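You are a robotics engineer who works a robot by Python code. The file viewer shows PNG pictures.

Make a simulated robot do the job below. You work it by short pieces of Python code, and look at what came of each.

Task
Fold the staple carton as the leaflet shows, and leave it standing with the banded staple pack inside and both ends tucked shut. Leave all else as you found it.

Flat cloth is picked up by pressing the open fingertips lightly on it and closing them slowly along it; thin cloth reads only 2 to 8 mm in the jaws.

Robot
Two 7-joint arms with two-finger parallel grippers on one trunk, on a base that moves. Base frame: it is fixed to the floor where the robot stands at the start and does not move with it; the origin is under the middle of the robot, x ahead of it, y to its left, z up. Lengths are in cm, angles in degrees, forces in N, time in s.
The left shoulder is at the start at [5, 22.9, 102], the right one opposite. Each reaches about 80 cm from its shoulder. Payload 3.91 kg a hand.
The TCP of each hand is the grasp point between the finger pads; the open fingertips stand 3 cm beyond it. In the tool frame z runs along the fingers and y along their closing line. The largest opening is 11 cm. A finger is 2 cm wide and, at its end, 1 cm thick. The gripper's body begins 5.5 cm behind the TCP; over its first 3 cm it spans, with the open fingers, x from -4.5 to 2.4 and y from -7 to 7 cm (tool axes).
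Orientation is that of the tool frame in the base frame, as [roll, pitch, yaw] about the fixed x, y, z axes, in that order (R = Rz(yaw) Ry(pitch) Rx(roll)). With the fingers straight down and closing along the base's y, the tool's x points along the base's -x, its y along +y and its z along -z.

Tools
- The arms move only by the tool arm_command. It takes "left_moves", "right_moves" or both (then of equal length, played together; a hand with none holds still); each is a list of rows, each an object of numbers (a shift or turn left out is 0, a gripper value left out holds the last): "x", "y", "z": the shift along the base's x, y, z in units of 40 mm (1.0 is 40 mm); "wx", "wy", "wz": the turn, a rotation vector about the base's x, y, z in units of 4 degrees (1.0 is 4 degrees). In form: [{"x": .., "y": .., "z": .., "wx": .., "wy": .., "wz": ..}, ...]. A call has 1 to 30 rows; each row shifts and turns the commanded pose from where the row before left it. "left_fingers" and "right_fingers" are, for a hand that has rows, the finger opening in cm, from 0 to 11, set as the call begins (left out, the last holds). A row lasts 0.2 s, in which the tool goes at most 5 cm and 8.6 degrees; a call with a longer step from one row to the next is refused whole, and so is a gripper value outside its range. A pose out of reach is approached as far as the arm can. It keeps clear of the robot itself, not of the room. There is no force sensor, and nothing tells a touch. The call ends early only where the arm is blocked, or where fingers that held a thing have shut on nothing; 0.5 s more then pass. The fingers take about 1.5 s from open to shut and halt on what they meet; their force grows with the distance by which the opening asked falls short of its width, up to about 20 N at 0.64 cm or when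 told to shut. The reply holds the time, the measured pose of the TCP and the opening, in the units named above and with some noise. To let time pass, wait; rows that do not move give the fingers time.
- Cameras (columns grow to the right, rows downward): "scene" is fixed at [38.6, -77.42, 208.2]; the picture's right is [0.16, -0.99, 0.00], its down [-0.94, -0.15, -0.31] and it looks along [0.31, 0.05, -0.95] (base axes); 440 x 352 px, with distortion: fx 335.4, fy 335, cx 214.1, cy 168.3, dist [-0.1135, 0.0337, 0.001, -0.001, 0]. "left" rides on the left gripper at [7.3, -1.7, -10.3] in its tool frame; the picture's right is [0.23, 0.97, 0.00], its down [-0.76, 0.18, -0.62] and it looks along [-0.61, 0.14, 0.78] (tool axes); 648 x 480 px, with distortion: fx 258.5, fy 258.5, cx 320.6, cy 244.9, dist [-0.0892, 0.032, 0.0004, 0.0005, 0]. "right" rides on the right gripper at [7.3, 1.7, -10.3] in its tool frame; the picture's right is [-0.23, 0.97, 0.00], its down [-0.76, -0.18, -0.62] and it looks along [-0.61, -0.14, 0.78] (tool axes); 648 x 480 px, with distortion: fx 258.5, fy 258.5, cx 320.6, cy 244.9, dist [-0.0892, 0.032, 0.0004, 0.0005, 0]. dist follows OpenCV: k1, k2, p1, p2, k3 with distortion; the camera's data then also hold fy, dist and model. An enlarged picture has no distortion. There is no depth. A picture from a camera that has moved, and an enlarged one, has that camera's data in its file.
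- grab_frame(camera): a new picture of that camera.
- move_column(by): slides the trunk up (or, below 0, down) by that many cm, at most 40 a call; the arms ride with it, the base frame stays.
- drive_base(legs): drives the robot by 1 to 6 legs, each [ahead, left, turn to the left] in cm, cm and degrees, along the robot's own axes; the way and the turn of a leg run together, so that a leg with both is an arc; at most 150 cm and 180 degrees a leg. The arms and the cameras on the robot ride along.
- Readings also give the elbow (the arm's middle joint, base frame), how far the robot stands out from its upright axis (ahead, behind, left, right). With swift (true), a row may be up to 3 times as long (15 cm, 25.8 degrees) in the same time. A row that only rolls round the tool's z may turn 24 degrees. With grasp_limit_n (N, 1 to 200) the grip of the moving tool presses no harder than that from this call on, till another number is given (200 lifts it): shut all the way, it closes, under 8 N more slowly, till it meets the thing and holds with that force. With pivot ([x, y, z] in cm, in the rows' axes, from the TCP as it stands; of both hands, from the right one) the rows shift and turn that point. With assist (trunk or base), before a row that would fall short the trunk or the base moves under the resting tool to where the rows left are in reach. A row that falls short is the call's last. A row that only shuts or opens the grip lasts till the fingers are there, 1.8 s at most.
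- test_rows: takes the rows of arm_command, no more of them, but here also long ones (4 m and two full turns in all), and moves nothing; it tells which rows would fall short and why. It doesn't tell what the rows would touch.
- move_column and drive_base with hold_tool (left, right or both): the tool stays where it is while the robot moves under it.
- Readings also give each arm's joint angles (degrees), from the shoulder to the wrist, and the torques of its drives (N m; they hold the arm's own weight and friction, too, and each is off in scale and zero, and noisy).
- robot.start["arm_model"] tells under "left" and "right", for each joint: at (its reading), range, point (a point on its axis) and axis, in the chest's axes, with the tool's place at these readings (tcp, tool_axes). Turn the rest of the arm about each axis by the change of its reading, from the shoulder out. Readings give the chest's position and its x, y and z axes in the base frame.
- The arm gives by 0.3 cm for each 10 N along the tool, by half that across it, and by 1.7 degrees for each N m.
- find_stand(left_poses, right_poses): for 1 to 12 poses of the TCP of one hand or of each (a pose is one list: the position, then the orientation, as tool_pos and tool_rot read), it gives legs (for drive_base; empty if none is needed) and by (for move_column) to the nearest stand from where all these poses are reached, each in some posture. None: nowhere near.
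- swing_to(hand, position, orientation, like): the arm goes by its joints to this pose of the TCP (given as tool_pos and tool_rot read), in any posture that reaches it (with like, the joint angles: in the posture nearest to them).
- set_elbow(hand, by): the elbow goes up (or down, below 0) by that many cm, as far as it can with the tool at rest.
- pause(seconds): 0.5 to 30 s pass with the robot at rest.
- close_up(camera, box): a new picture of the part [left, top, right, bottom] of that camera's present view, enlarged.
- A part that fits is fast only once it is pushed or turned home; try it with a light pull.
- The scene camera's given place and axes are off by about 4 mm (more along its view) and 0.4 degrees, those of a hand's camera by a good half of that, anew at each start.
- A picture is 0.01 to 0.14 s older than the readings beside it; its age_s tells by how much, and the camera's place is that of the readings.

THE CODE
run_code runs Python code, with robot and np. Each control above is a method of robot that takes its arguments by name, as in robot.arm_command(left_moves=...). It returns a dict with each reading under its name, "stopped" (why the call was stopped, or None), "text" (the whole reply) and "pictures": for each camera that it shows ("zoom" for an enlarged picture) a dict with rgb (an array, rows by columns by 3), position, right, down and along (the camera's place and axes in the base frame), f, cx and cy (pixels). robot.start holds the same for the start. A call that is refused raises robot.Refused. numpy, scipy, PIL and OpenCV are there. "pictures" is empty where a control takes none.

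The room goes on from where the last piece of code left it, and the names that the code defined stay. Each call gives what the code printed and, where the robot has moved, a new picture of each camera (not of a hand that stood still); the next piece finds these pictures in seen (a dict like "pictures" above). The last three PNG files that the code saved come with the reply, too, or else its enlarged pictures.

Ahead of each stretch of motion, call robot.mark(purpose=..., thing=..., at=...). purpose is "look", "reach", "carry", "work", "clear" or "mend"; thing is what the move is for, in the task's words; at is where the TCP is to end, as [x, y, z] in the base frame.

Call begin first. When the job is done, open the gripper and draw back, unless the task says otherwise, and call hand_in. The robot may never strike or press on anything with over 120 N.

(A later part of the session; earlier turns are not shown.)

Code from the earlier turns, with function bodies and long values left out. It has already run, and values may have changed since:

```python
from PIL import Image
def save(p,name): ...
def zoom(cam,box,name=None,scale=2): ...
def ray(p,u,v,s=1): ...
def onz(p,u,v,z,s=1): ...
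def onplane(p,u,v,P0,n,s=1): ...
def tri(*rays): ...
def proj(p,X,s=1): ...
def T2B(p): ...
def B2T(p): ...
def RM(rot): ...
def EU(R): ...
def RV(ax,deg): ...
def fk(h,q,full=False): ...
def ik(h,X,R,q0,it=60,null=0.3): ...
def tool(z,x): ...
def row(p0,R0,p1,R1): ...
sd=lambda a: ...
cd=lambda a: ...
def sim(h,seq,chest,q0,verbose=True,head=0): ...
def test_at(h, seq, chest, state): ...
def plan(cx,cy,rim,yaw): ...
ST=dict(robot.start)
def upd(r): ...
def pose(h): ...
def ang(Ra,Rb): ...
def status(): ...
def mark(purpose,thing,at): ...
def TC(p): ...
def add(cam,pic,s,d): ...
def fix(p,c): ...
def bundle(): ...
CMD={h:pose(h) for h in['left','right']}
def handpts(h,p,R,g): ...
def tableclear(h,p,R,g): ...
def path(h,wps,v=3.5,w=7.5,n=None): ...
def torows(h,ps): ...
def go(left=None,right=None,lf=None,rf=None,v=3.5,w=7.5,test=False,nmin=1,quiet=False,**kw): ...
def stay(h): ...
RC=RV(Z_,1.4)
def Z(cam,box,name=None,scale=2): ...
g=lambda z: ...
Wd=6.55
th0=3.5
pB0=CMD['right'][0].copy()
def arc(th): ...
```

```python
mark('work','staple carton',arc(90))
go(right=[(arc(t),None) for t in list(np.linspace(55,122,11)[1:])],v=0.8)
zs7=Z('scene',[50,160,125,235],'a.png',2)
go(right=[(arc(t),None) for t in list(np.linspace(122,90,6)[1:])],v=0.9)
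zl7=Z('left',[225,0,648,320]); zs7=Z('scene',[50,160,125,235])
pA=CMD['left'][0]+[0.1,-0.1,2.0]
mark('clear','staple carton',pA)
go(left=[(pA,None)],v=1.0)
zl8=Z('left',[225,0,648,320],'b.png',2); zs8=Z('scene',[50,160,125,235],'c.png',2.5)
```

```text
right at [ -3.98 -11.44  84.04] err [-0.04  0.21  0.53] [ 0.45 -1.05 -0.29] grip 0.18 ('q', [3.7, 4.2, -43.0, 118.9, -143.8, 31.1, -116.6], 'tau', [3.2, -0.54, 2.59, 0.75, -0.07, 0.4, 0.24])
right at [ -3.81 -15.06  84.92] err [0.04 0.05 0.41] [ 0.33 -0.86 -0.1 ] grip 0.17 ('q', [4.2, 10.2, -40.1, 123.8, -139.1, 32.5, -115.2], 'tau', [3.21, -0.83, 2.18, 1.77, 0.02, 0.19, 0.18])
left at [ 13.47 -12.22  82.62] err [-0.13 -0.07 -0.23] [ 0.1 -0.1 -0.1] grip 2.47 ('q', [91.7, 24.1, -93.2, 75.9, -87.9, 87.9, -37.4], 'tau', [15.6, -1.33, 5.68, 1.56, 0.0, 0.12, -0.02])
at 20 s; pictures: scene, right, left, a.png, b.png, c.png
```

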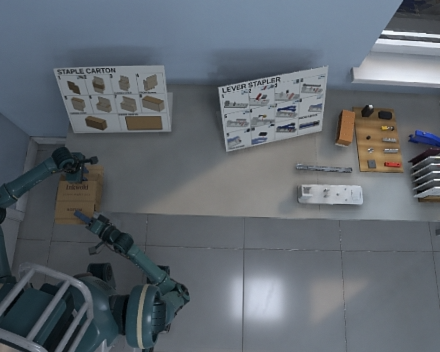

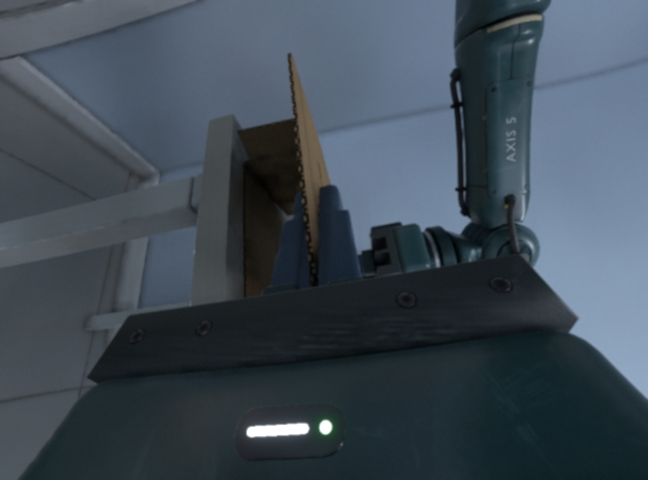

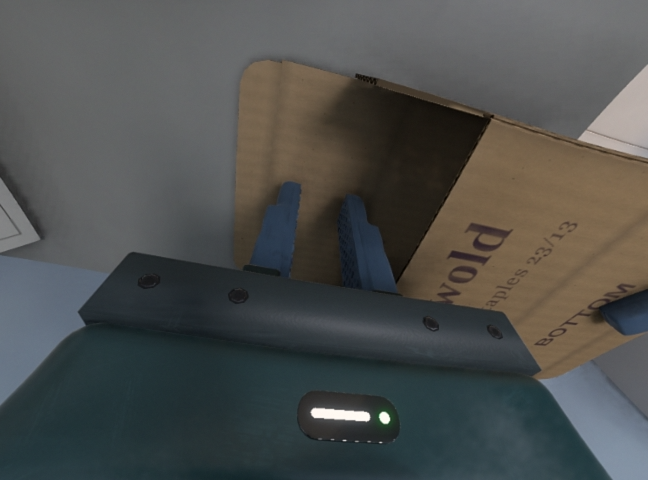

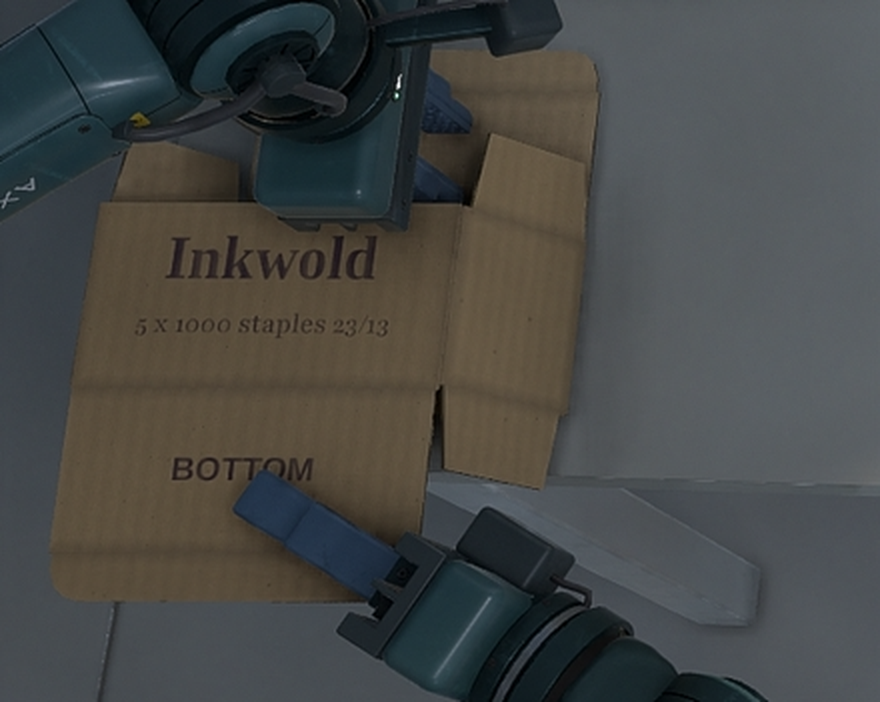

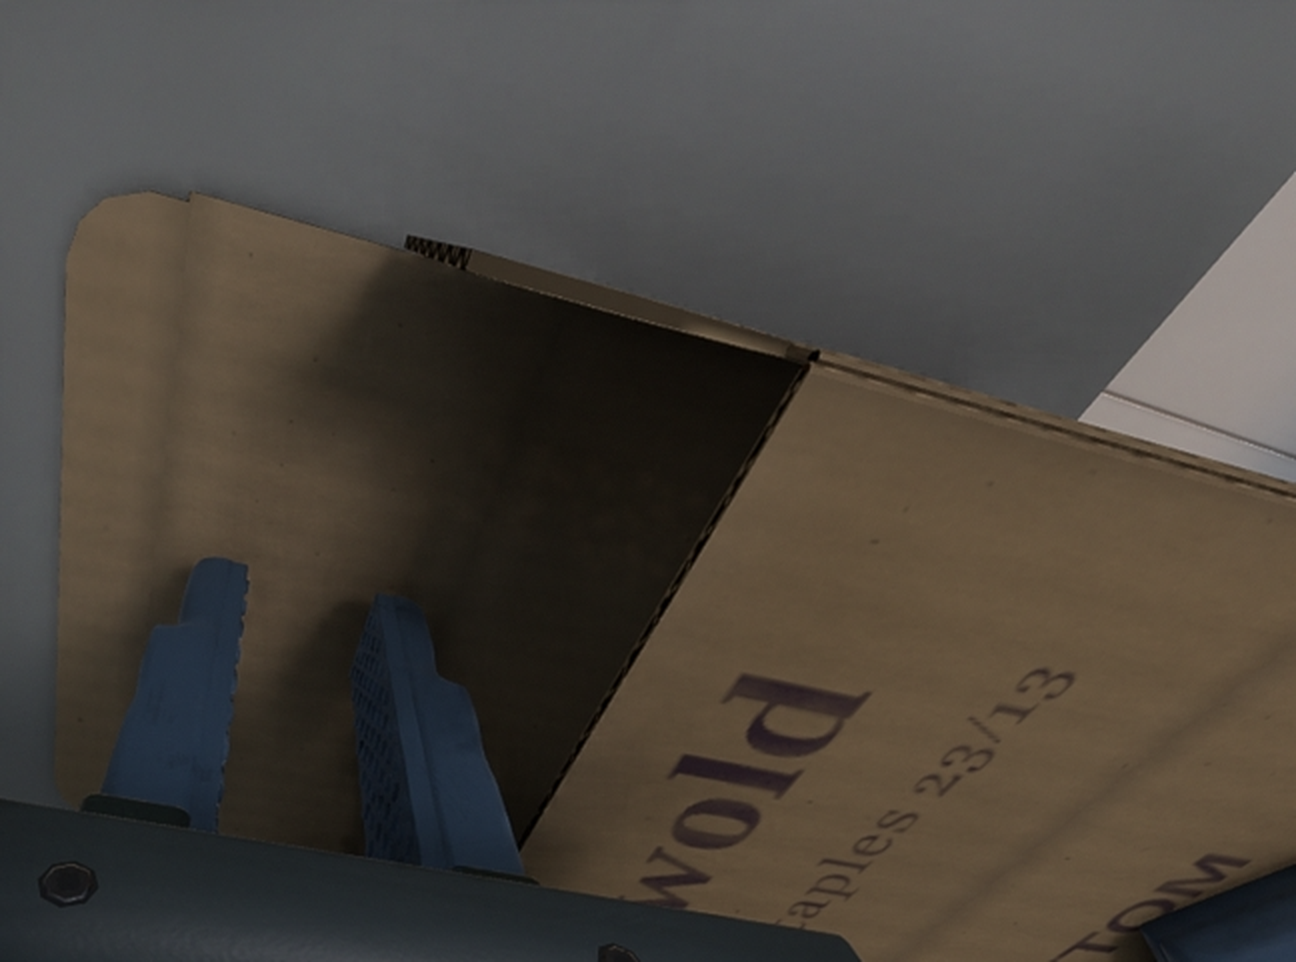

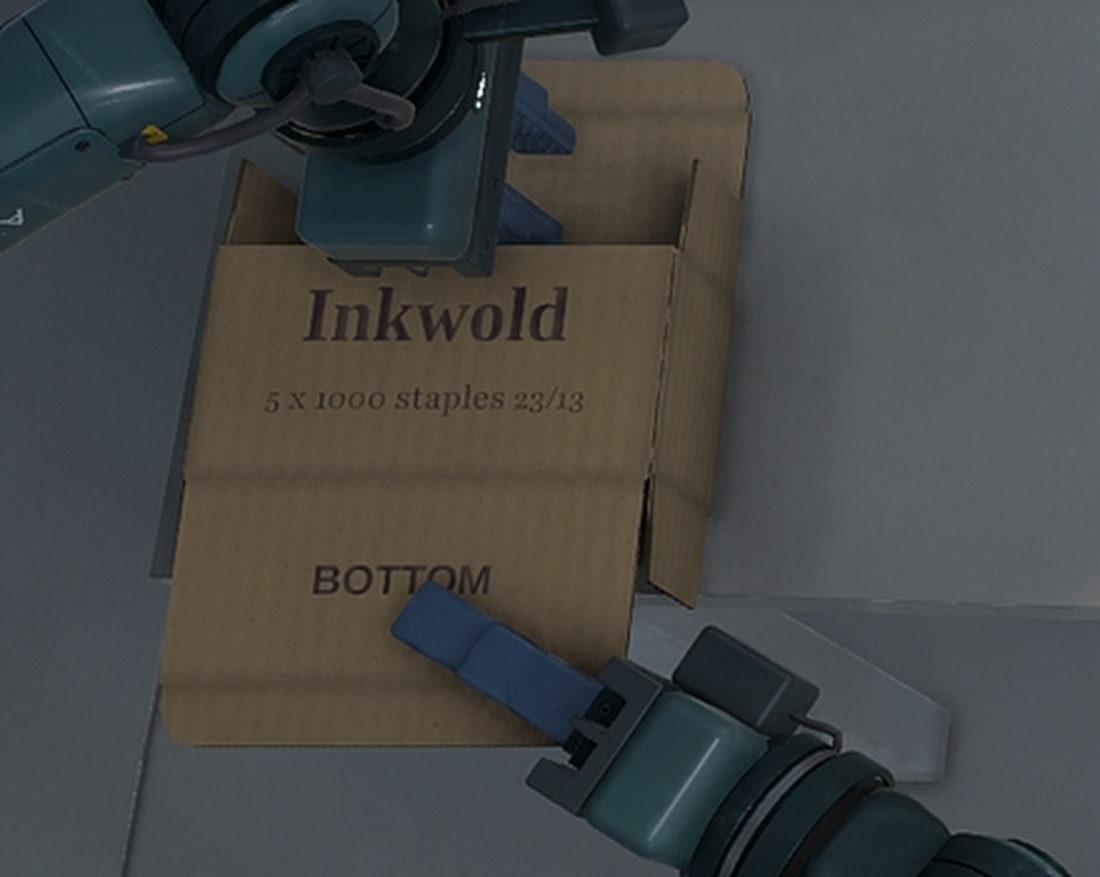

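```python
status()
print('front TR',tri(ray(zs8,673,246,2.5),ray(zl8,812,364,2)))
print('top crease R',tri(ray(zs8,751,113,2.5),ray(zl8,192,192,2)))
for k,q,z in [('front TR',(673,246),84.75),('front TL',(219,246),84.75),('front BL',(183,479),84.75),('front BR',(646,479),84.75),('side BR top',(652,480),84.6),('side BR low',(711,517),78.0),('dust BR low',(694,607),78.8),('dust BR hi',(650,581),84.1),('dust TR hi',(698,160),83.8),('tuckL',(160,686),84.9)]: print(k,onz(zs8,*q,z,2.5))
# plane of the right side seen edge-on
a=ray(zl8,408,236,2)[1];b=ray(zl8,1290,480,2)[1];n=np.cross(a,b);print(n/np.linalg.norm(n), zl8['position'])
zr8=Z('right',[190,40,400,310],'a.png',2)
zl9=Z('left',[455,90,545,150],'b.png',1.5)
Image.fromarray(zl7['rgb']).resize((1296,962)).save('c.png')
```

```text
t 20.2 stopped None chest [-40.73 -23.97 102.  ] [ 0.01 -0.03  0.36]
left [ 13.47 -12.22  82.62] z [ 0.  0. -1.] x [ 0.02 -1.   -0.  ] grip 2.47 q [91.7, 24.1, -93.2, 75.9, -87.9, 87.9, -37.4] tau [15.6, -1.33, 5.68, 1.56, 0.0, 0.12, -0.02]
right [ -3.76 -15.07  84.92] z [0.48 0.88 0.01] x [-0.88  0.48 -0.01] grip 0.17 q [4.1, 10.1, -40.1, 123.9, -139.3, 32.6, -115.2] tau [2.9, -1.53, 1.88, 1.64, 0.04, 0.24, 0.17]
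front TR (array([ 10.24, -19.22,  85.08]), [0.01, 0.01])
top crease R (array([ 17.15, -18.64,  78.02]), [0.07, 0.07])
front TR [ 10.34 -19.11  84.75]
front TL [ 9.88 -3.8  84.75]
front BL [ 1.88 -4.03 84.75]
front BR [  2.34 -19.33  84.75]
side BR top [  2.34 -19.48  84.6 ]
side BR low [  2.48 -19.26  78.  ]
dust BR low [ -0.82 -19.39  78.8 ]
dust BR hi [ -0.93 -19.71  84.1 ]
dust TR hi [ 13.67 -19.18  83.8 ]
tuckL [-4.98 -4.59 84.9 ]
[-0.03  1.    0.04] [ 15.41 -19.52  92.93]
at 20 s; pictures: a.png, b.png, c.png
```

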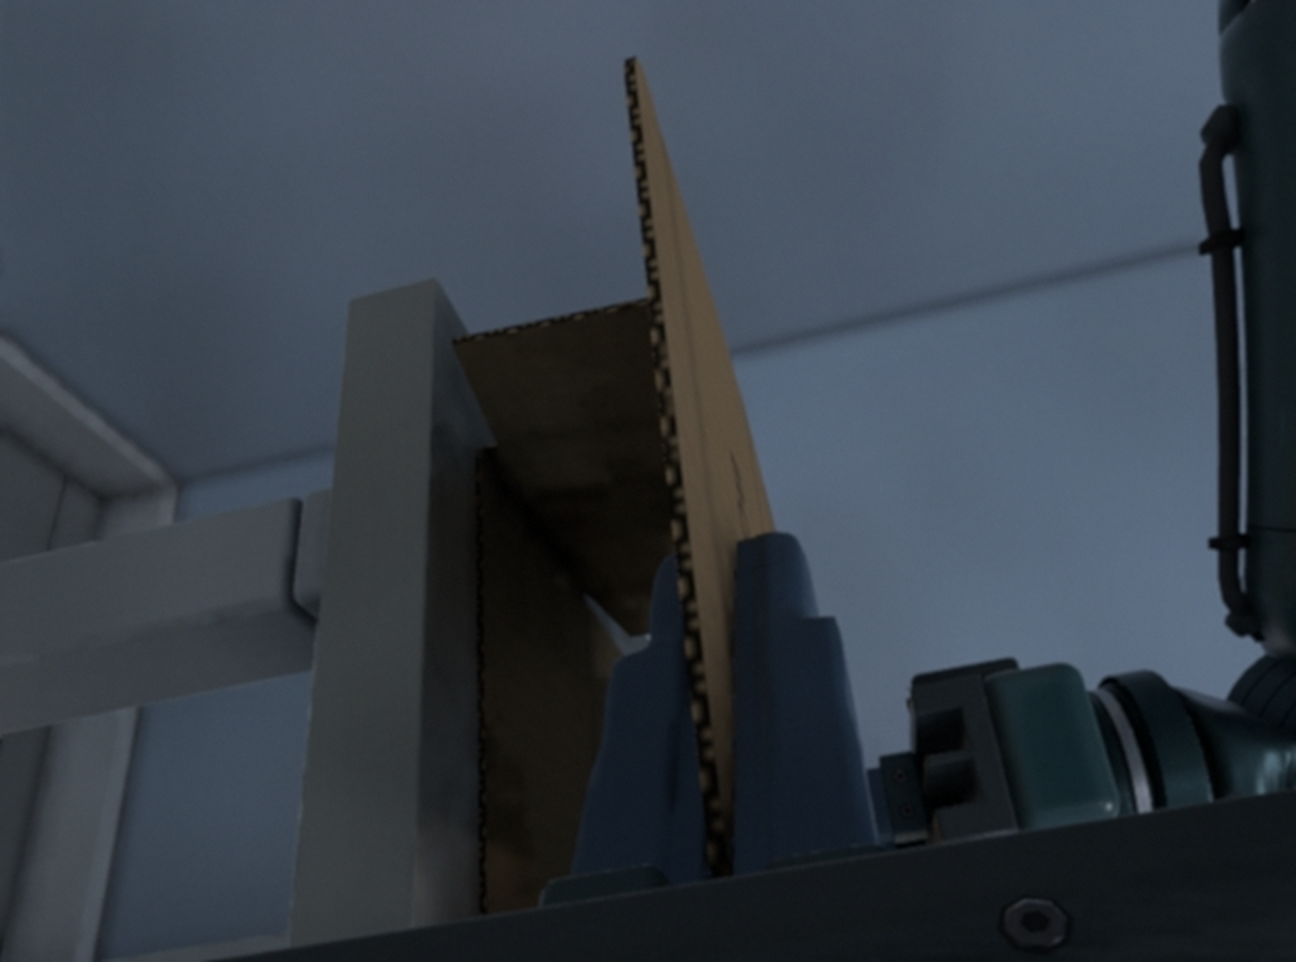

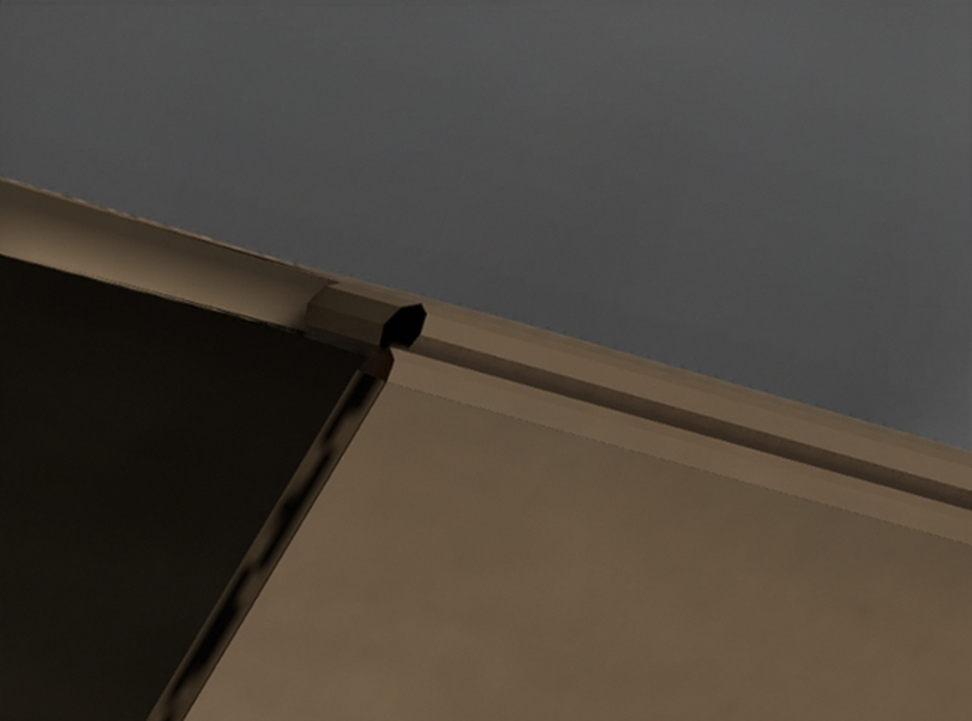

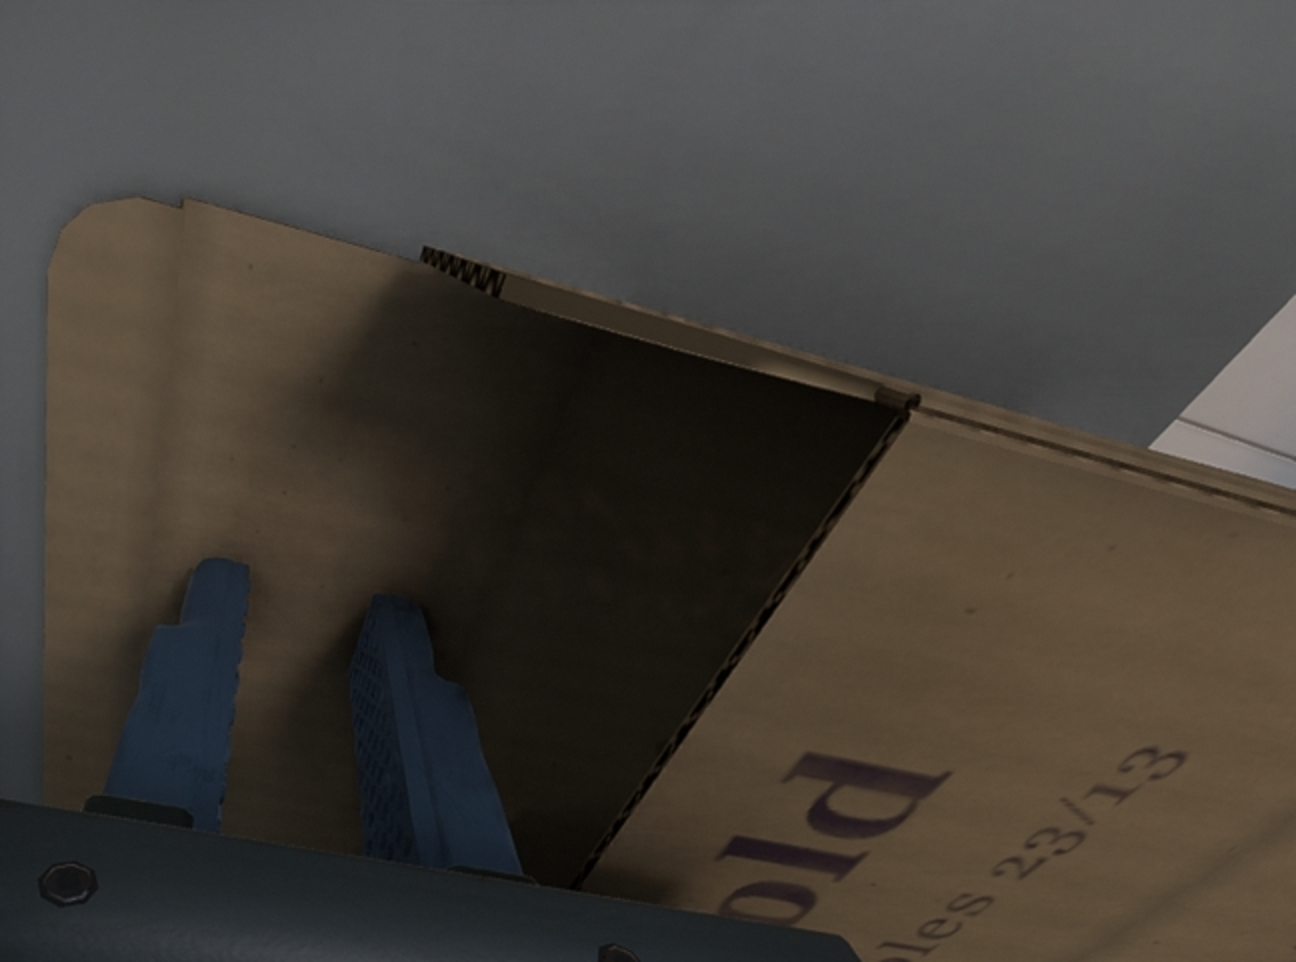

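```python
pB=CMD['right'][0]+[0,0,1.3]
mark('carry','staple carton',pB)
go(right=[(pB,None)],v=0.7)
zl8=Z('left',[225,0,648,320],'b.png',2); zs8=Z('scene',[50,160,125,235],'c.png',2.5); zr8=Z('right',[190,40,400,310],'a.png',2)
```

```text
right at [ -3.61 -14.97  85.73] err [ 0.24  0.15 -0.08] [-0.18  0.1  -0.1 ] grip 0.18 ('q', [4.6, 8.7, -39.2, 125.0, -140.8, 36.0, -113.1], 'tau', [4.64, -2.56, 1.98, 4.88, 0.26, -0.94, -0.11])
at 21 s; pictures: scene, right, b.png, c.png, a.png
```

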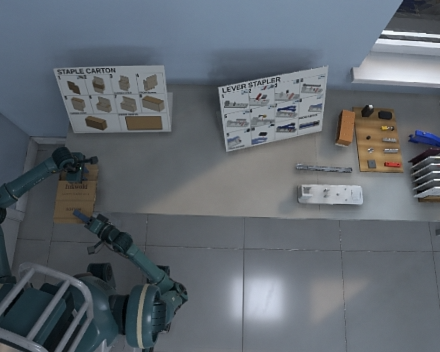

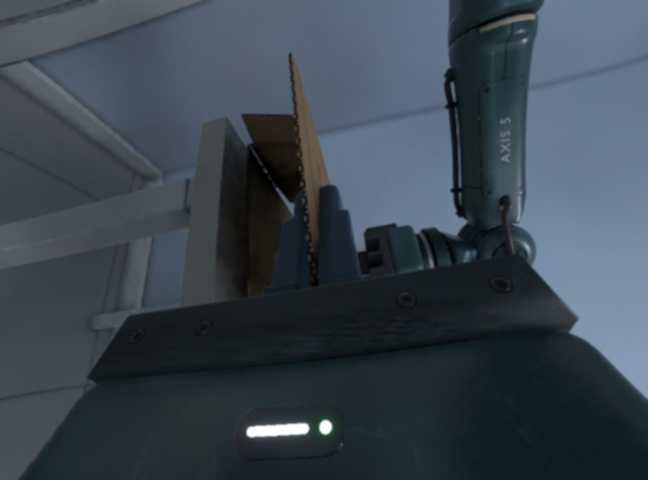

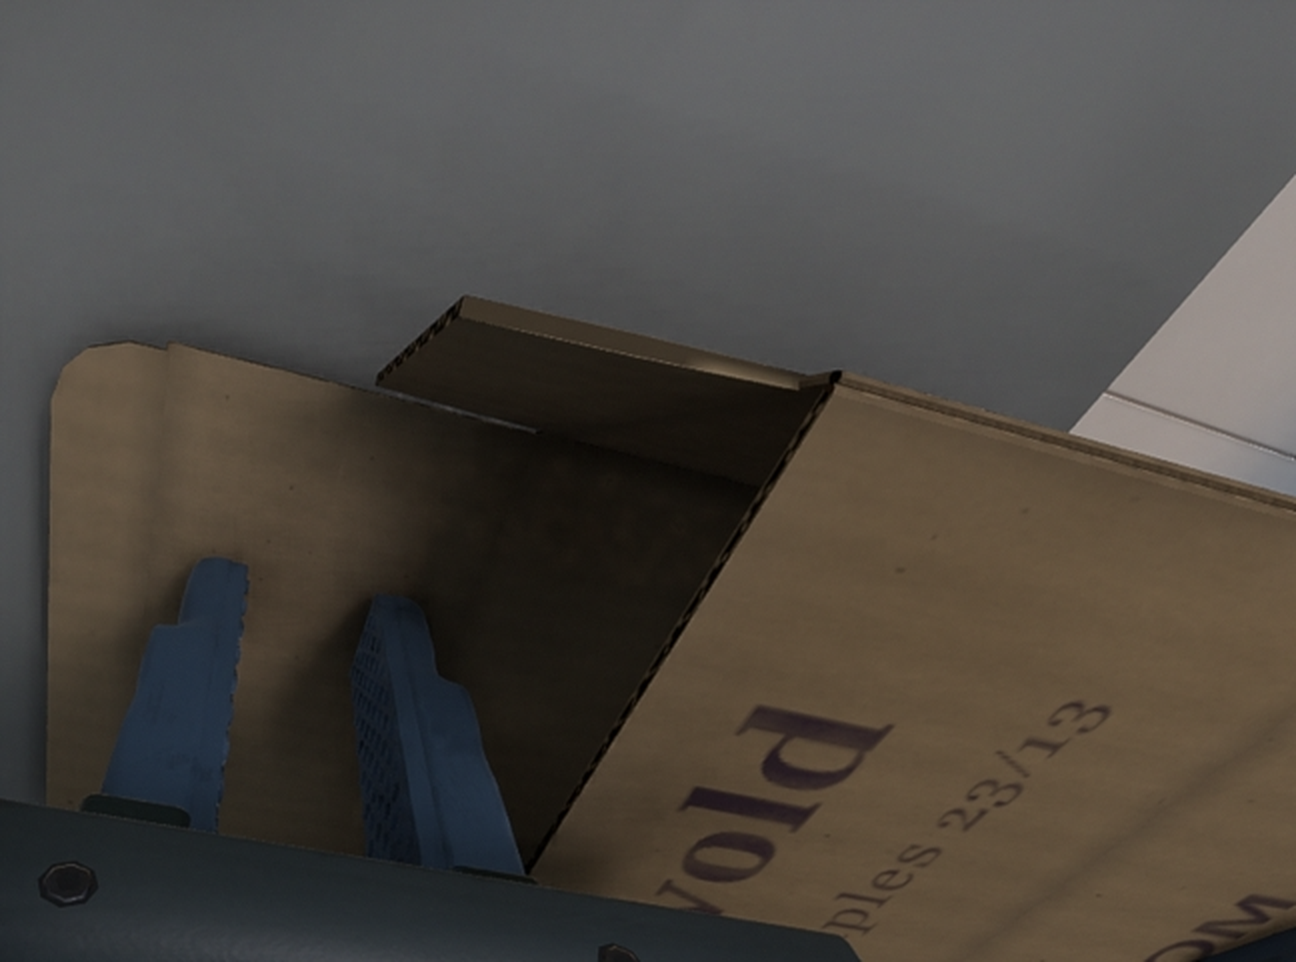

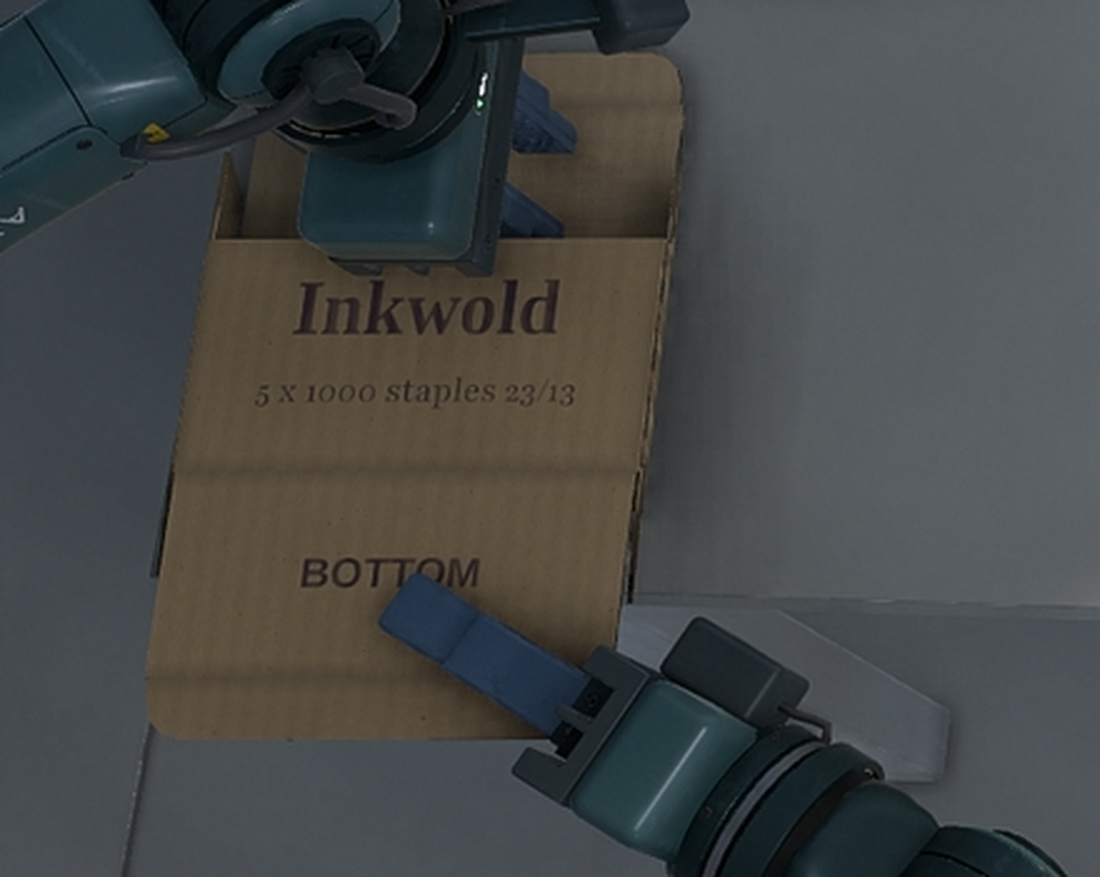

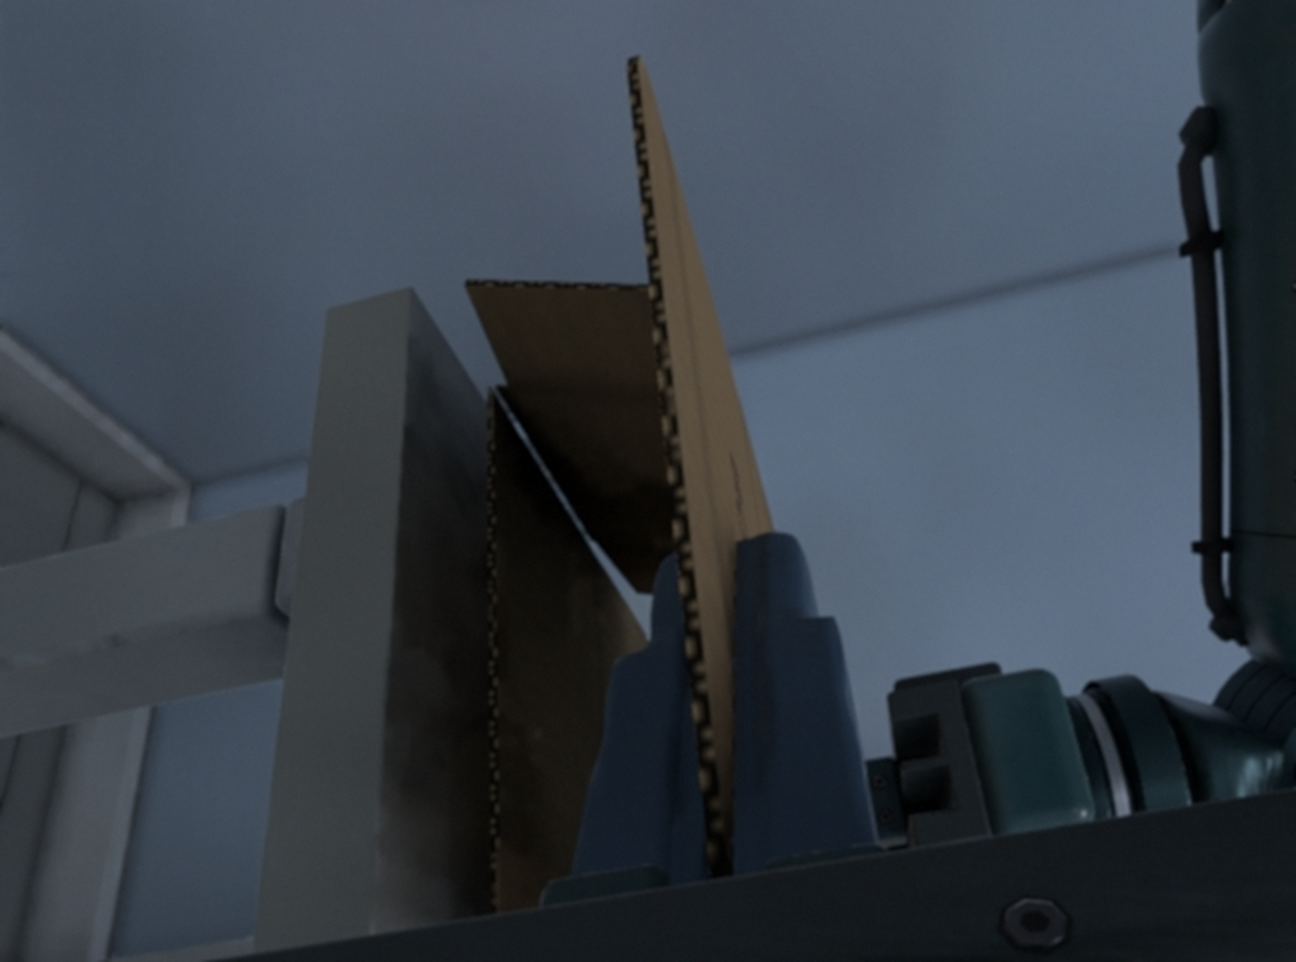

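```python
def shear(f,t):
    d=RC.T@(t-f); return d
f=tri(ray(zs8,664,239,2.5),ray(zl8,835,385,2)); t=tri(ray(zs8,684,103,2.5),ray(zl8,168,342,2)); print(f,t,shear(f[0],t[0]),shear(np.array([10.24,-19.22,85.08]),np.array([17.15,-18.64,78.02])))
sh=shear(f[0],t[0])[1]-0.15; Wd=6.85; thr=np.degrees(np.arccos(sh/Wd)); print('rest',thr)
def arc(th): return np.array([-3.61,-21.9,78.03])+RC@np.array([0,Wd*(0.998-cd(th)),Wd*sd(th)])
def sync(*hs):
    for h in hs: CMD[h]=(pose(h)[0],CMD[h][1])
sync('left','right')
mark('work','staple carton',arc(140))
go(right=[(arc(thr),None)],v=1.0)
go(left=[([13.5,-12.1,80.8],None)],v=0.7)
go(right=[(arc(t),None) for t in list(np.linspace(thr,140,13)[1:])],v=0.8)
zl8=Z('left',[225,0,648,320],'b.png',2); zs8=Z('scene',[50,160,125,235],'c.png',2.5)
```

```text
(array([ 10.33, -19.13,  85.65]), [0.02, 0.02]) (array([ 17.08, -16.66,  79.31]), [0.06, 0.06]) [ 6.81  2.3  -6.34] [ 6.92  0.41 -7.06]
rest 71.70189486788227
right at [ -3.68 -17.19  84.64] err [0.04 0.03 0.11] [0. 0. 0.] grip 0.18 ('q', [3.9, 14.5, -38.3, 126.0, -135.7, 32.4, -114.7], 'tau', [5.21, -2.25, 2.47, 4.61, 0.31, -0.83, -0.09])
left at [ 13.5  -12.11  81.2 ] err [-0.   -0.01  0.4 ] [ 0.1 -0.1 -0.1] grip 2.48 ('q', [90.3, 24.3, -93.8, 75.9, -88.9, 86.5, -37.5], 'tau', [12.46, -1.82, 4.18, 1.42, -0.17, -0.35, 0.06])
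right at [-3.99 -9.83 82.83] err [-0.08 -0.01  0.4 ] [ 0.29 -0.73  0.  ] grip 0.18 ('q', [5.6, 4.1, -46.4, 115.5, -146.8, 28.0, -113.3], 'tau', [3.23, -2.2, 1.43, 2.3, 0.13, 0.24, 0.19])
at 26 s; pictures: scene, right, left, b.png, c.png
```

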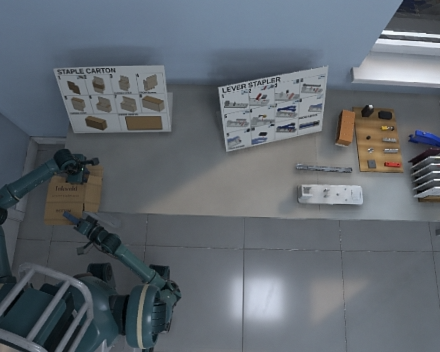

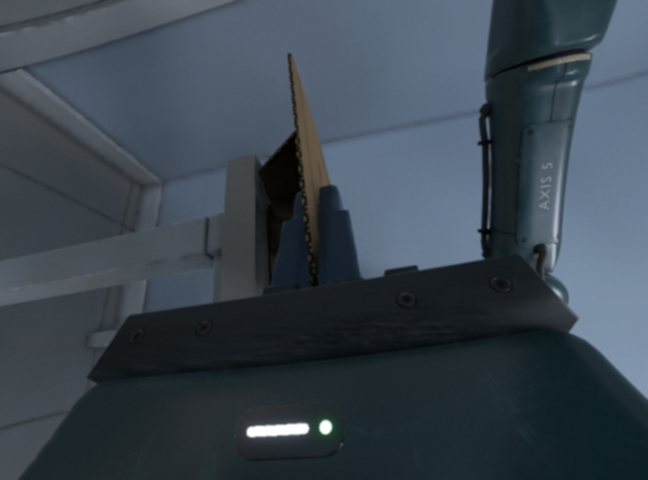

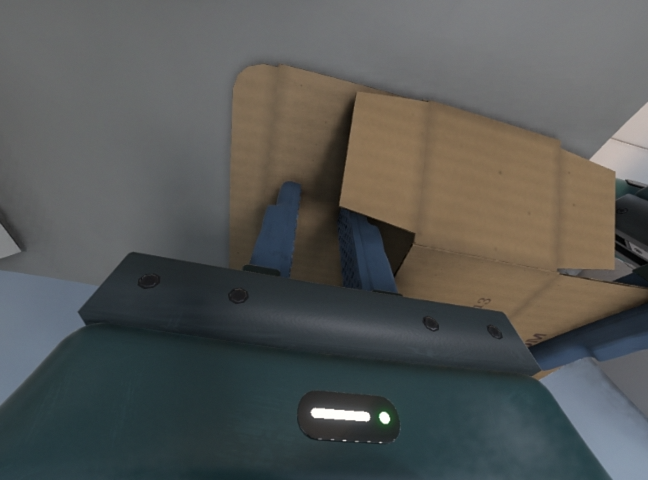

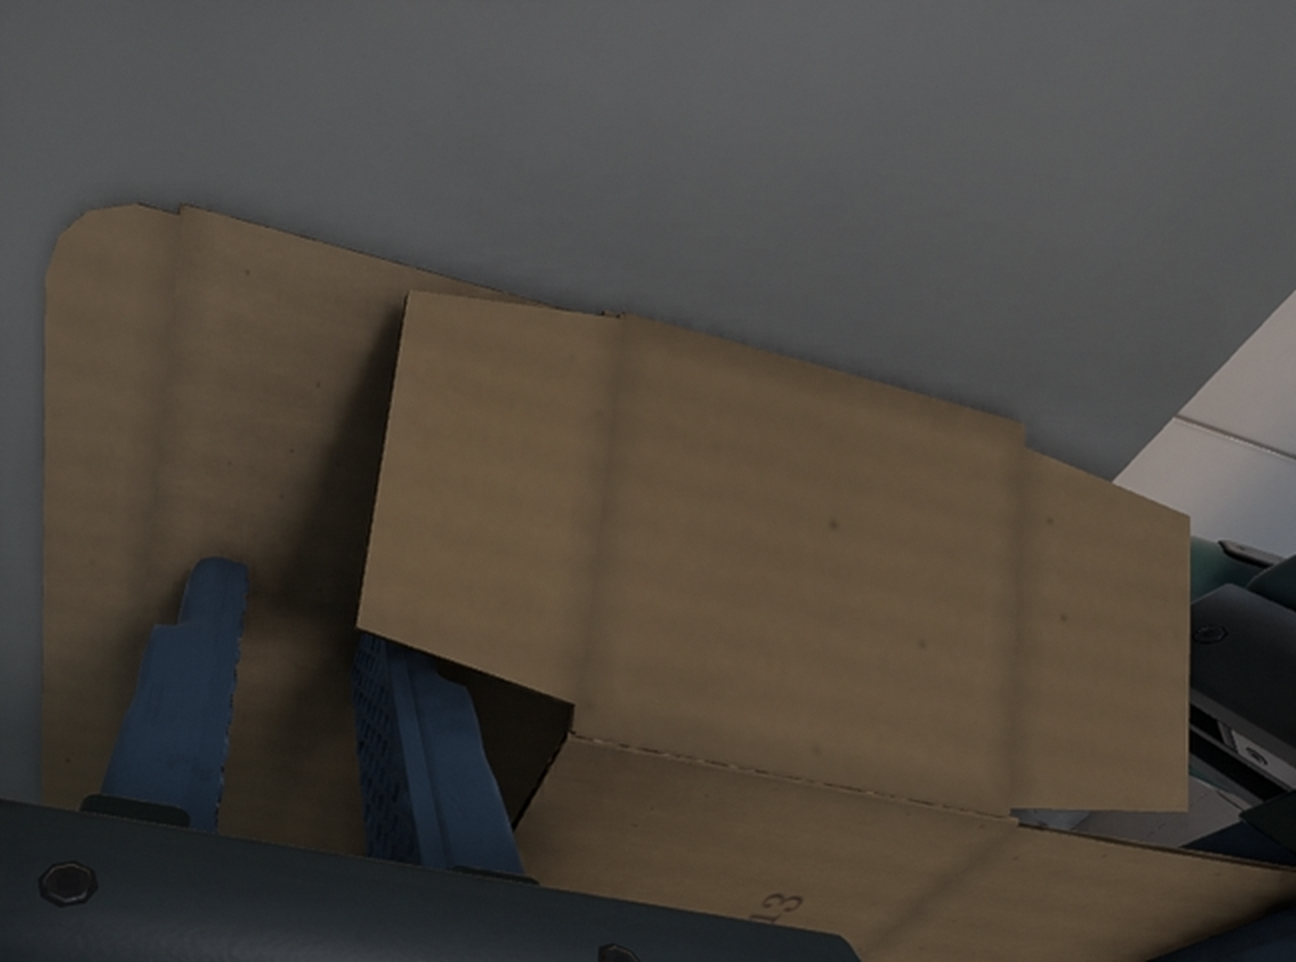

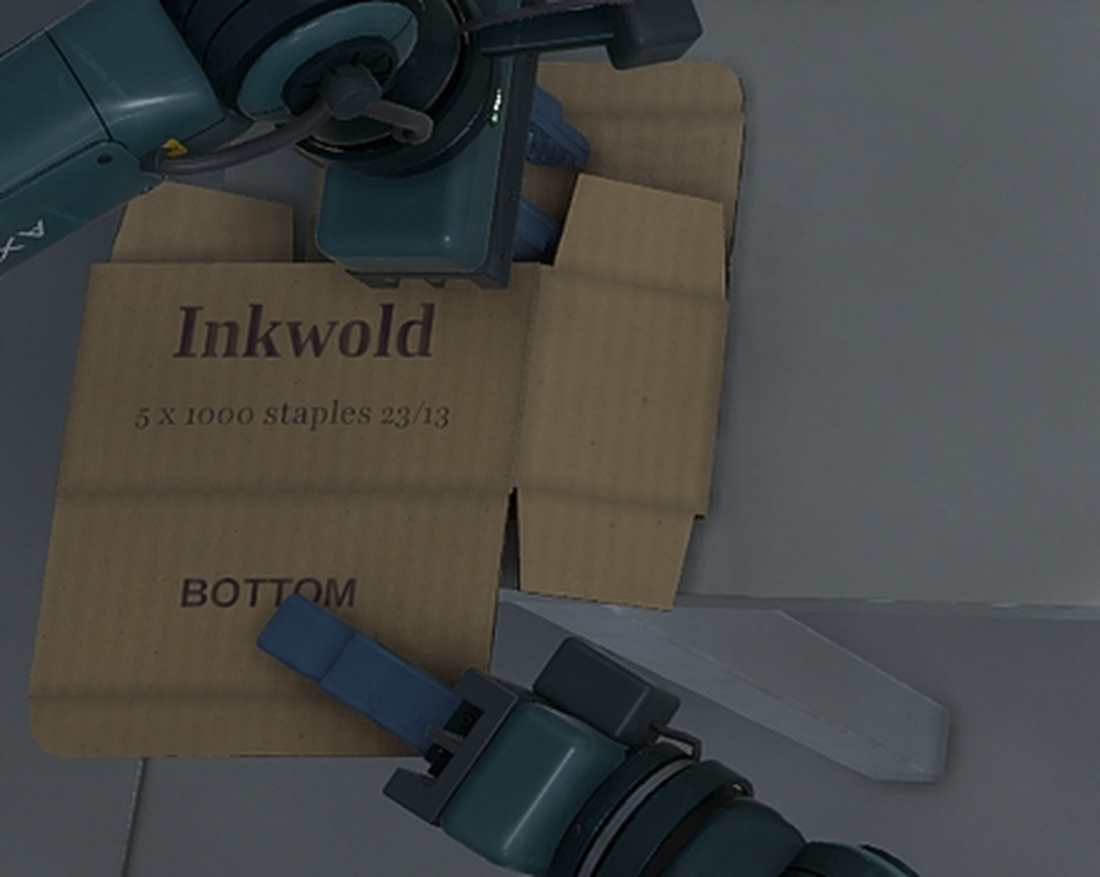

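```python
pp={'sTf':((552,265),(573,704)),'fTR':((540,263),(569,737)),'sTb':((729,299),(624,313)),'sBb':((706,516),(1025,422)),'sBf':((515,487),(1015,818)),'dTf':((581,173),(359,628)),'dTb':((723,204),(410,291)),'dBb':((671,609),(1190,518)),'dBf':((521,591),(1186,810)),'dBbase':((694,515),(1025,447))}
G={k:tri(ray(zs8,*a,2.5),ray(zl8,*b,2)) for k,(a,b) in pp.items()}
for k,v in G.items(): print(k,v)
for a,b in [('fTR','sTb'),('sBf','sBb'),('dTf','dTb'),('dBf','dBb')]:
    d=RC.T@(G[a][0]-G[b][0]); print(d,np.linalg.norm(d),np.degrees(np.arctan2(d[2],-d[1])))
```

```text
sTf (array([ 10.08, -14.35,  82.74]), [0.04, 0.04])
fTR (array([ 10.06, -14.03,  83.07]), [0.0, 0.0])
sTb (array([ 10.19, -18.89,  78.36]), [0.06, 0.06])
sBb (array([  2.5 , -19.09,  78.05]), [0.01, 0.01])
sBf (array([  2.32, -14.29,  82.95]), [0.02, 0.02])
dTf (array([ 13.43, -14.76,  82.63]), [0.01, 0.01])
dTb (array([ 13.55, -18.35,  78.74]), [0.06, 0.06])
dBb (array([ -0.92, -18.57,  78.8 ]), [0.04, 0.04])
dBf (array([ -1.1 , -14.84,  82.44]), [0.0, 0.0])
dBbase (array([  2.46, -18.77,  78.36]), [0.01, 0.01])
[-0.01  4.87  4.7 ] 6.767437315864428 135.97283533786694
[-0.06  4.81  4.9 ] 6.864151688463046 134.43410781674712
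[-0.03  3.6   3.89] 5.2982278072402895 132.73747837181344
[-0.08  3.73  3.64] 5.214013191675796 135.7024607182286
at 26 s; pictures: none, as the robot has not moved
```

```python
mark('work','staple carton',arc(92))
go(right=[(arc(144),None)]+[(arc(t)+[0,0,0.15],None) for t in list(np.linspace(144,92,9)[1:])],v=0.5)
mark('carry','staple carton',arc(92)+[0,0,1.2])
go(left=[([13.5,-12.1,83.3],None)],right=[(arc(92)+[0,0,0.2],None,0.1),(arc(92)+[0,0,1.2],None)],v=0.7)
zl8=Z('left',[225,0,648,320],'b.png',2); zs8=Z('scene',[50,160,125,235],'c.png',2.5); zr8=Z('right',[190,40,400,310],'a.png',2)
```

```text
right at [ -3.76 -14.94  85.08] err [ 0.02 -0.11  0.05] [-0.04  0.14  0.1 ] grip 0.18 ('q', [6.0, 11.3, -41.6, 124.3, -142.1, 32.8, -110.0], 'tau', [4.68, -3.51, 1.71, 5.34, 0.26, -0.78, -0.1])
left at [ 13.54 -11.9   83.41] err [0.04 0.2  0.11] [ 0.1 -0.1 -0.1] grip 2.44 ('q', [92.2, 24.5, -92.8, 76.2, -87.7, 88.7, -37.4], 'tau', [16.14, -0.92, 5.84, 1.45, 0.07, 0.23, 0.0])
right at [ -3.89 -14.93  86.11] err [-0.11 -0.1   0.03] [-0.09  0.05  0.  ] grip 0.18 ('q', [6.4, 10.1, -41.0, 125.5, -143.3, 35.1, -108.9], 'tau', [5.55, -3.07, 2.21, 4.53, 0.2, -1.03, -0.12])
at 30 s; pictures: scene, right, left, b.png, c.png, a.png
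```

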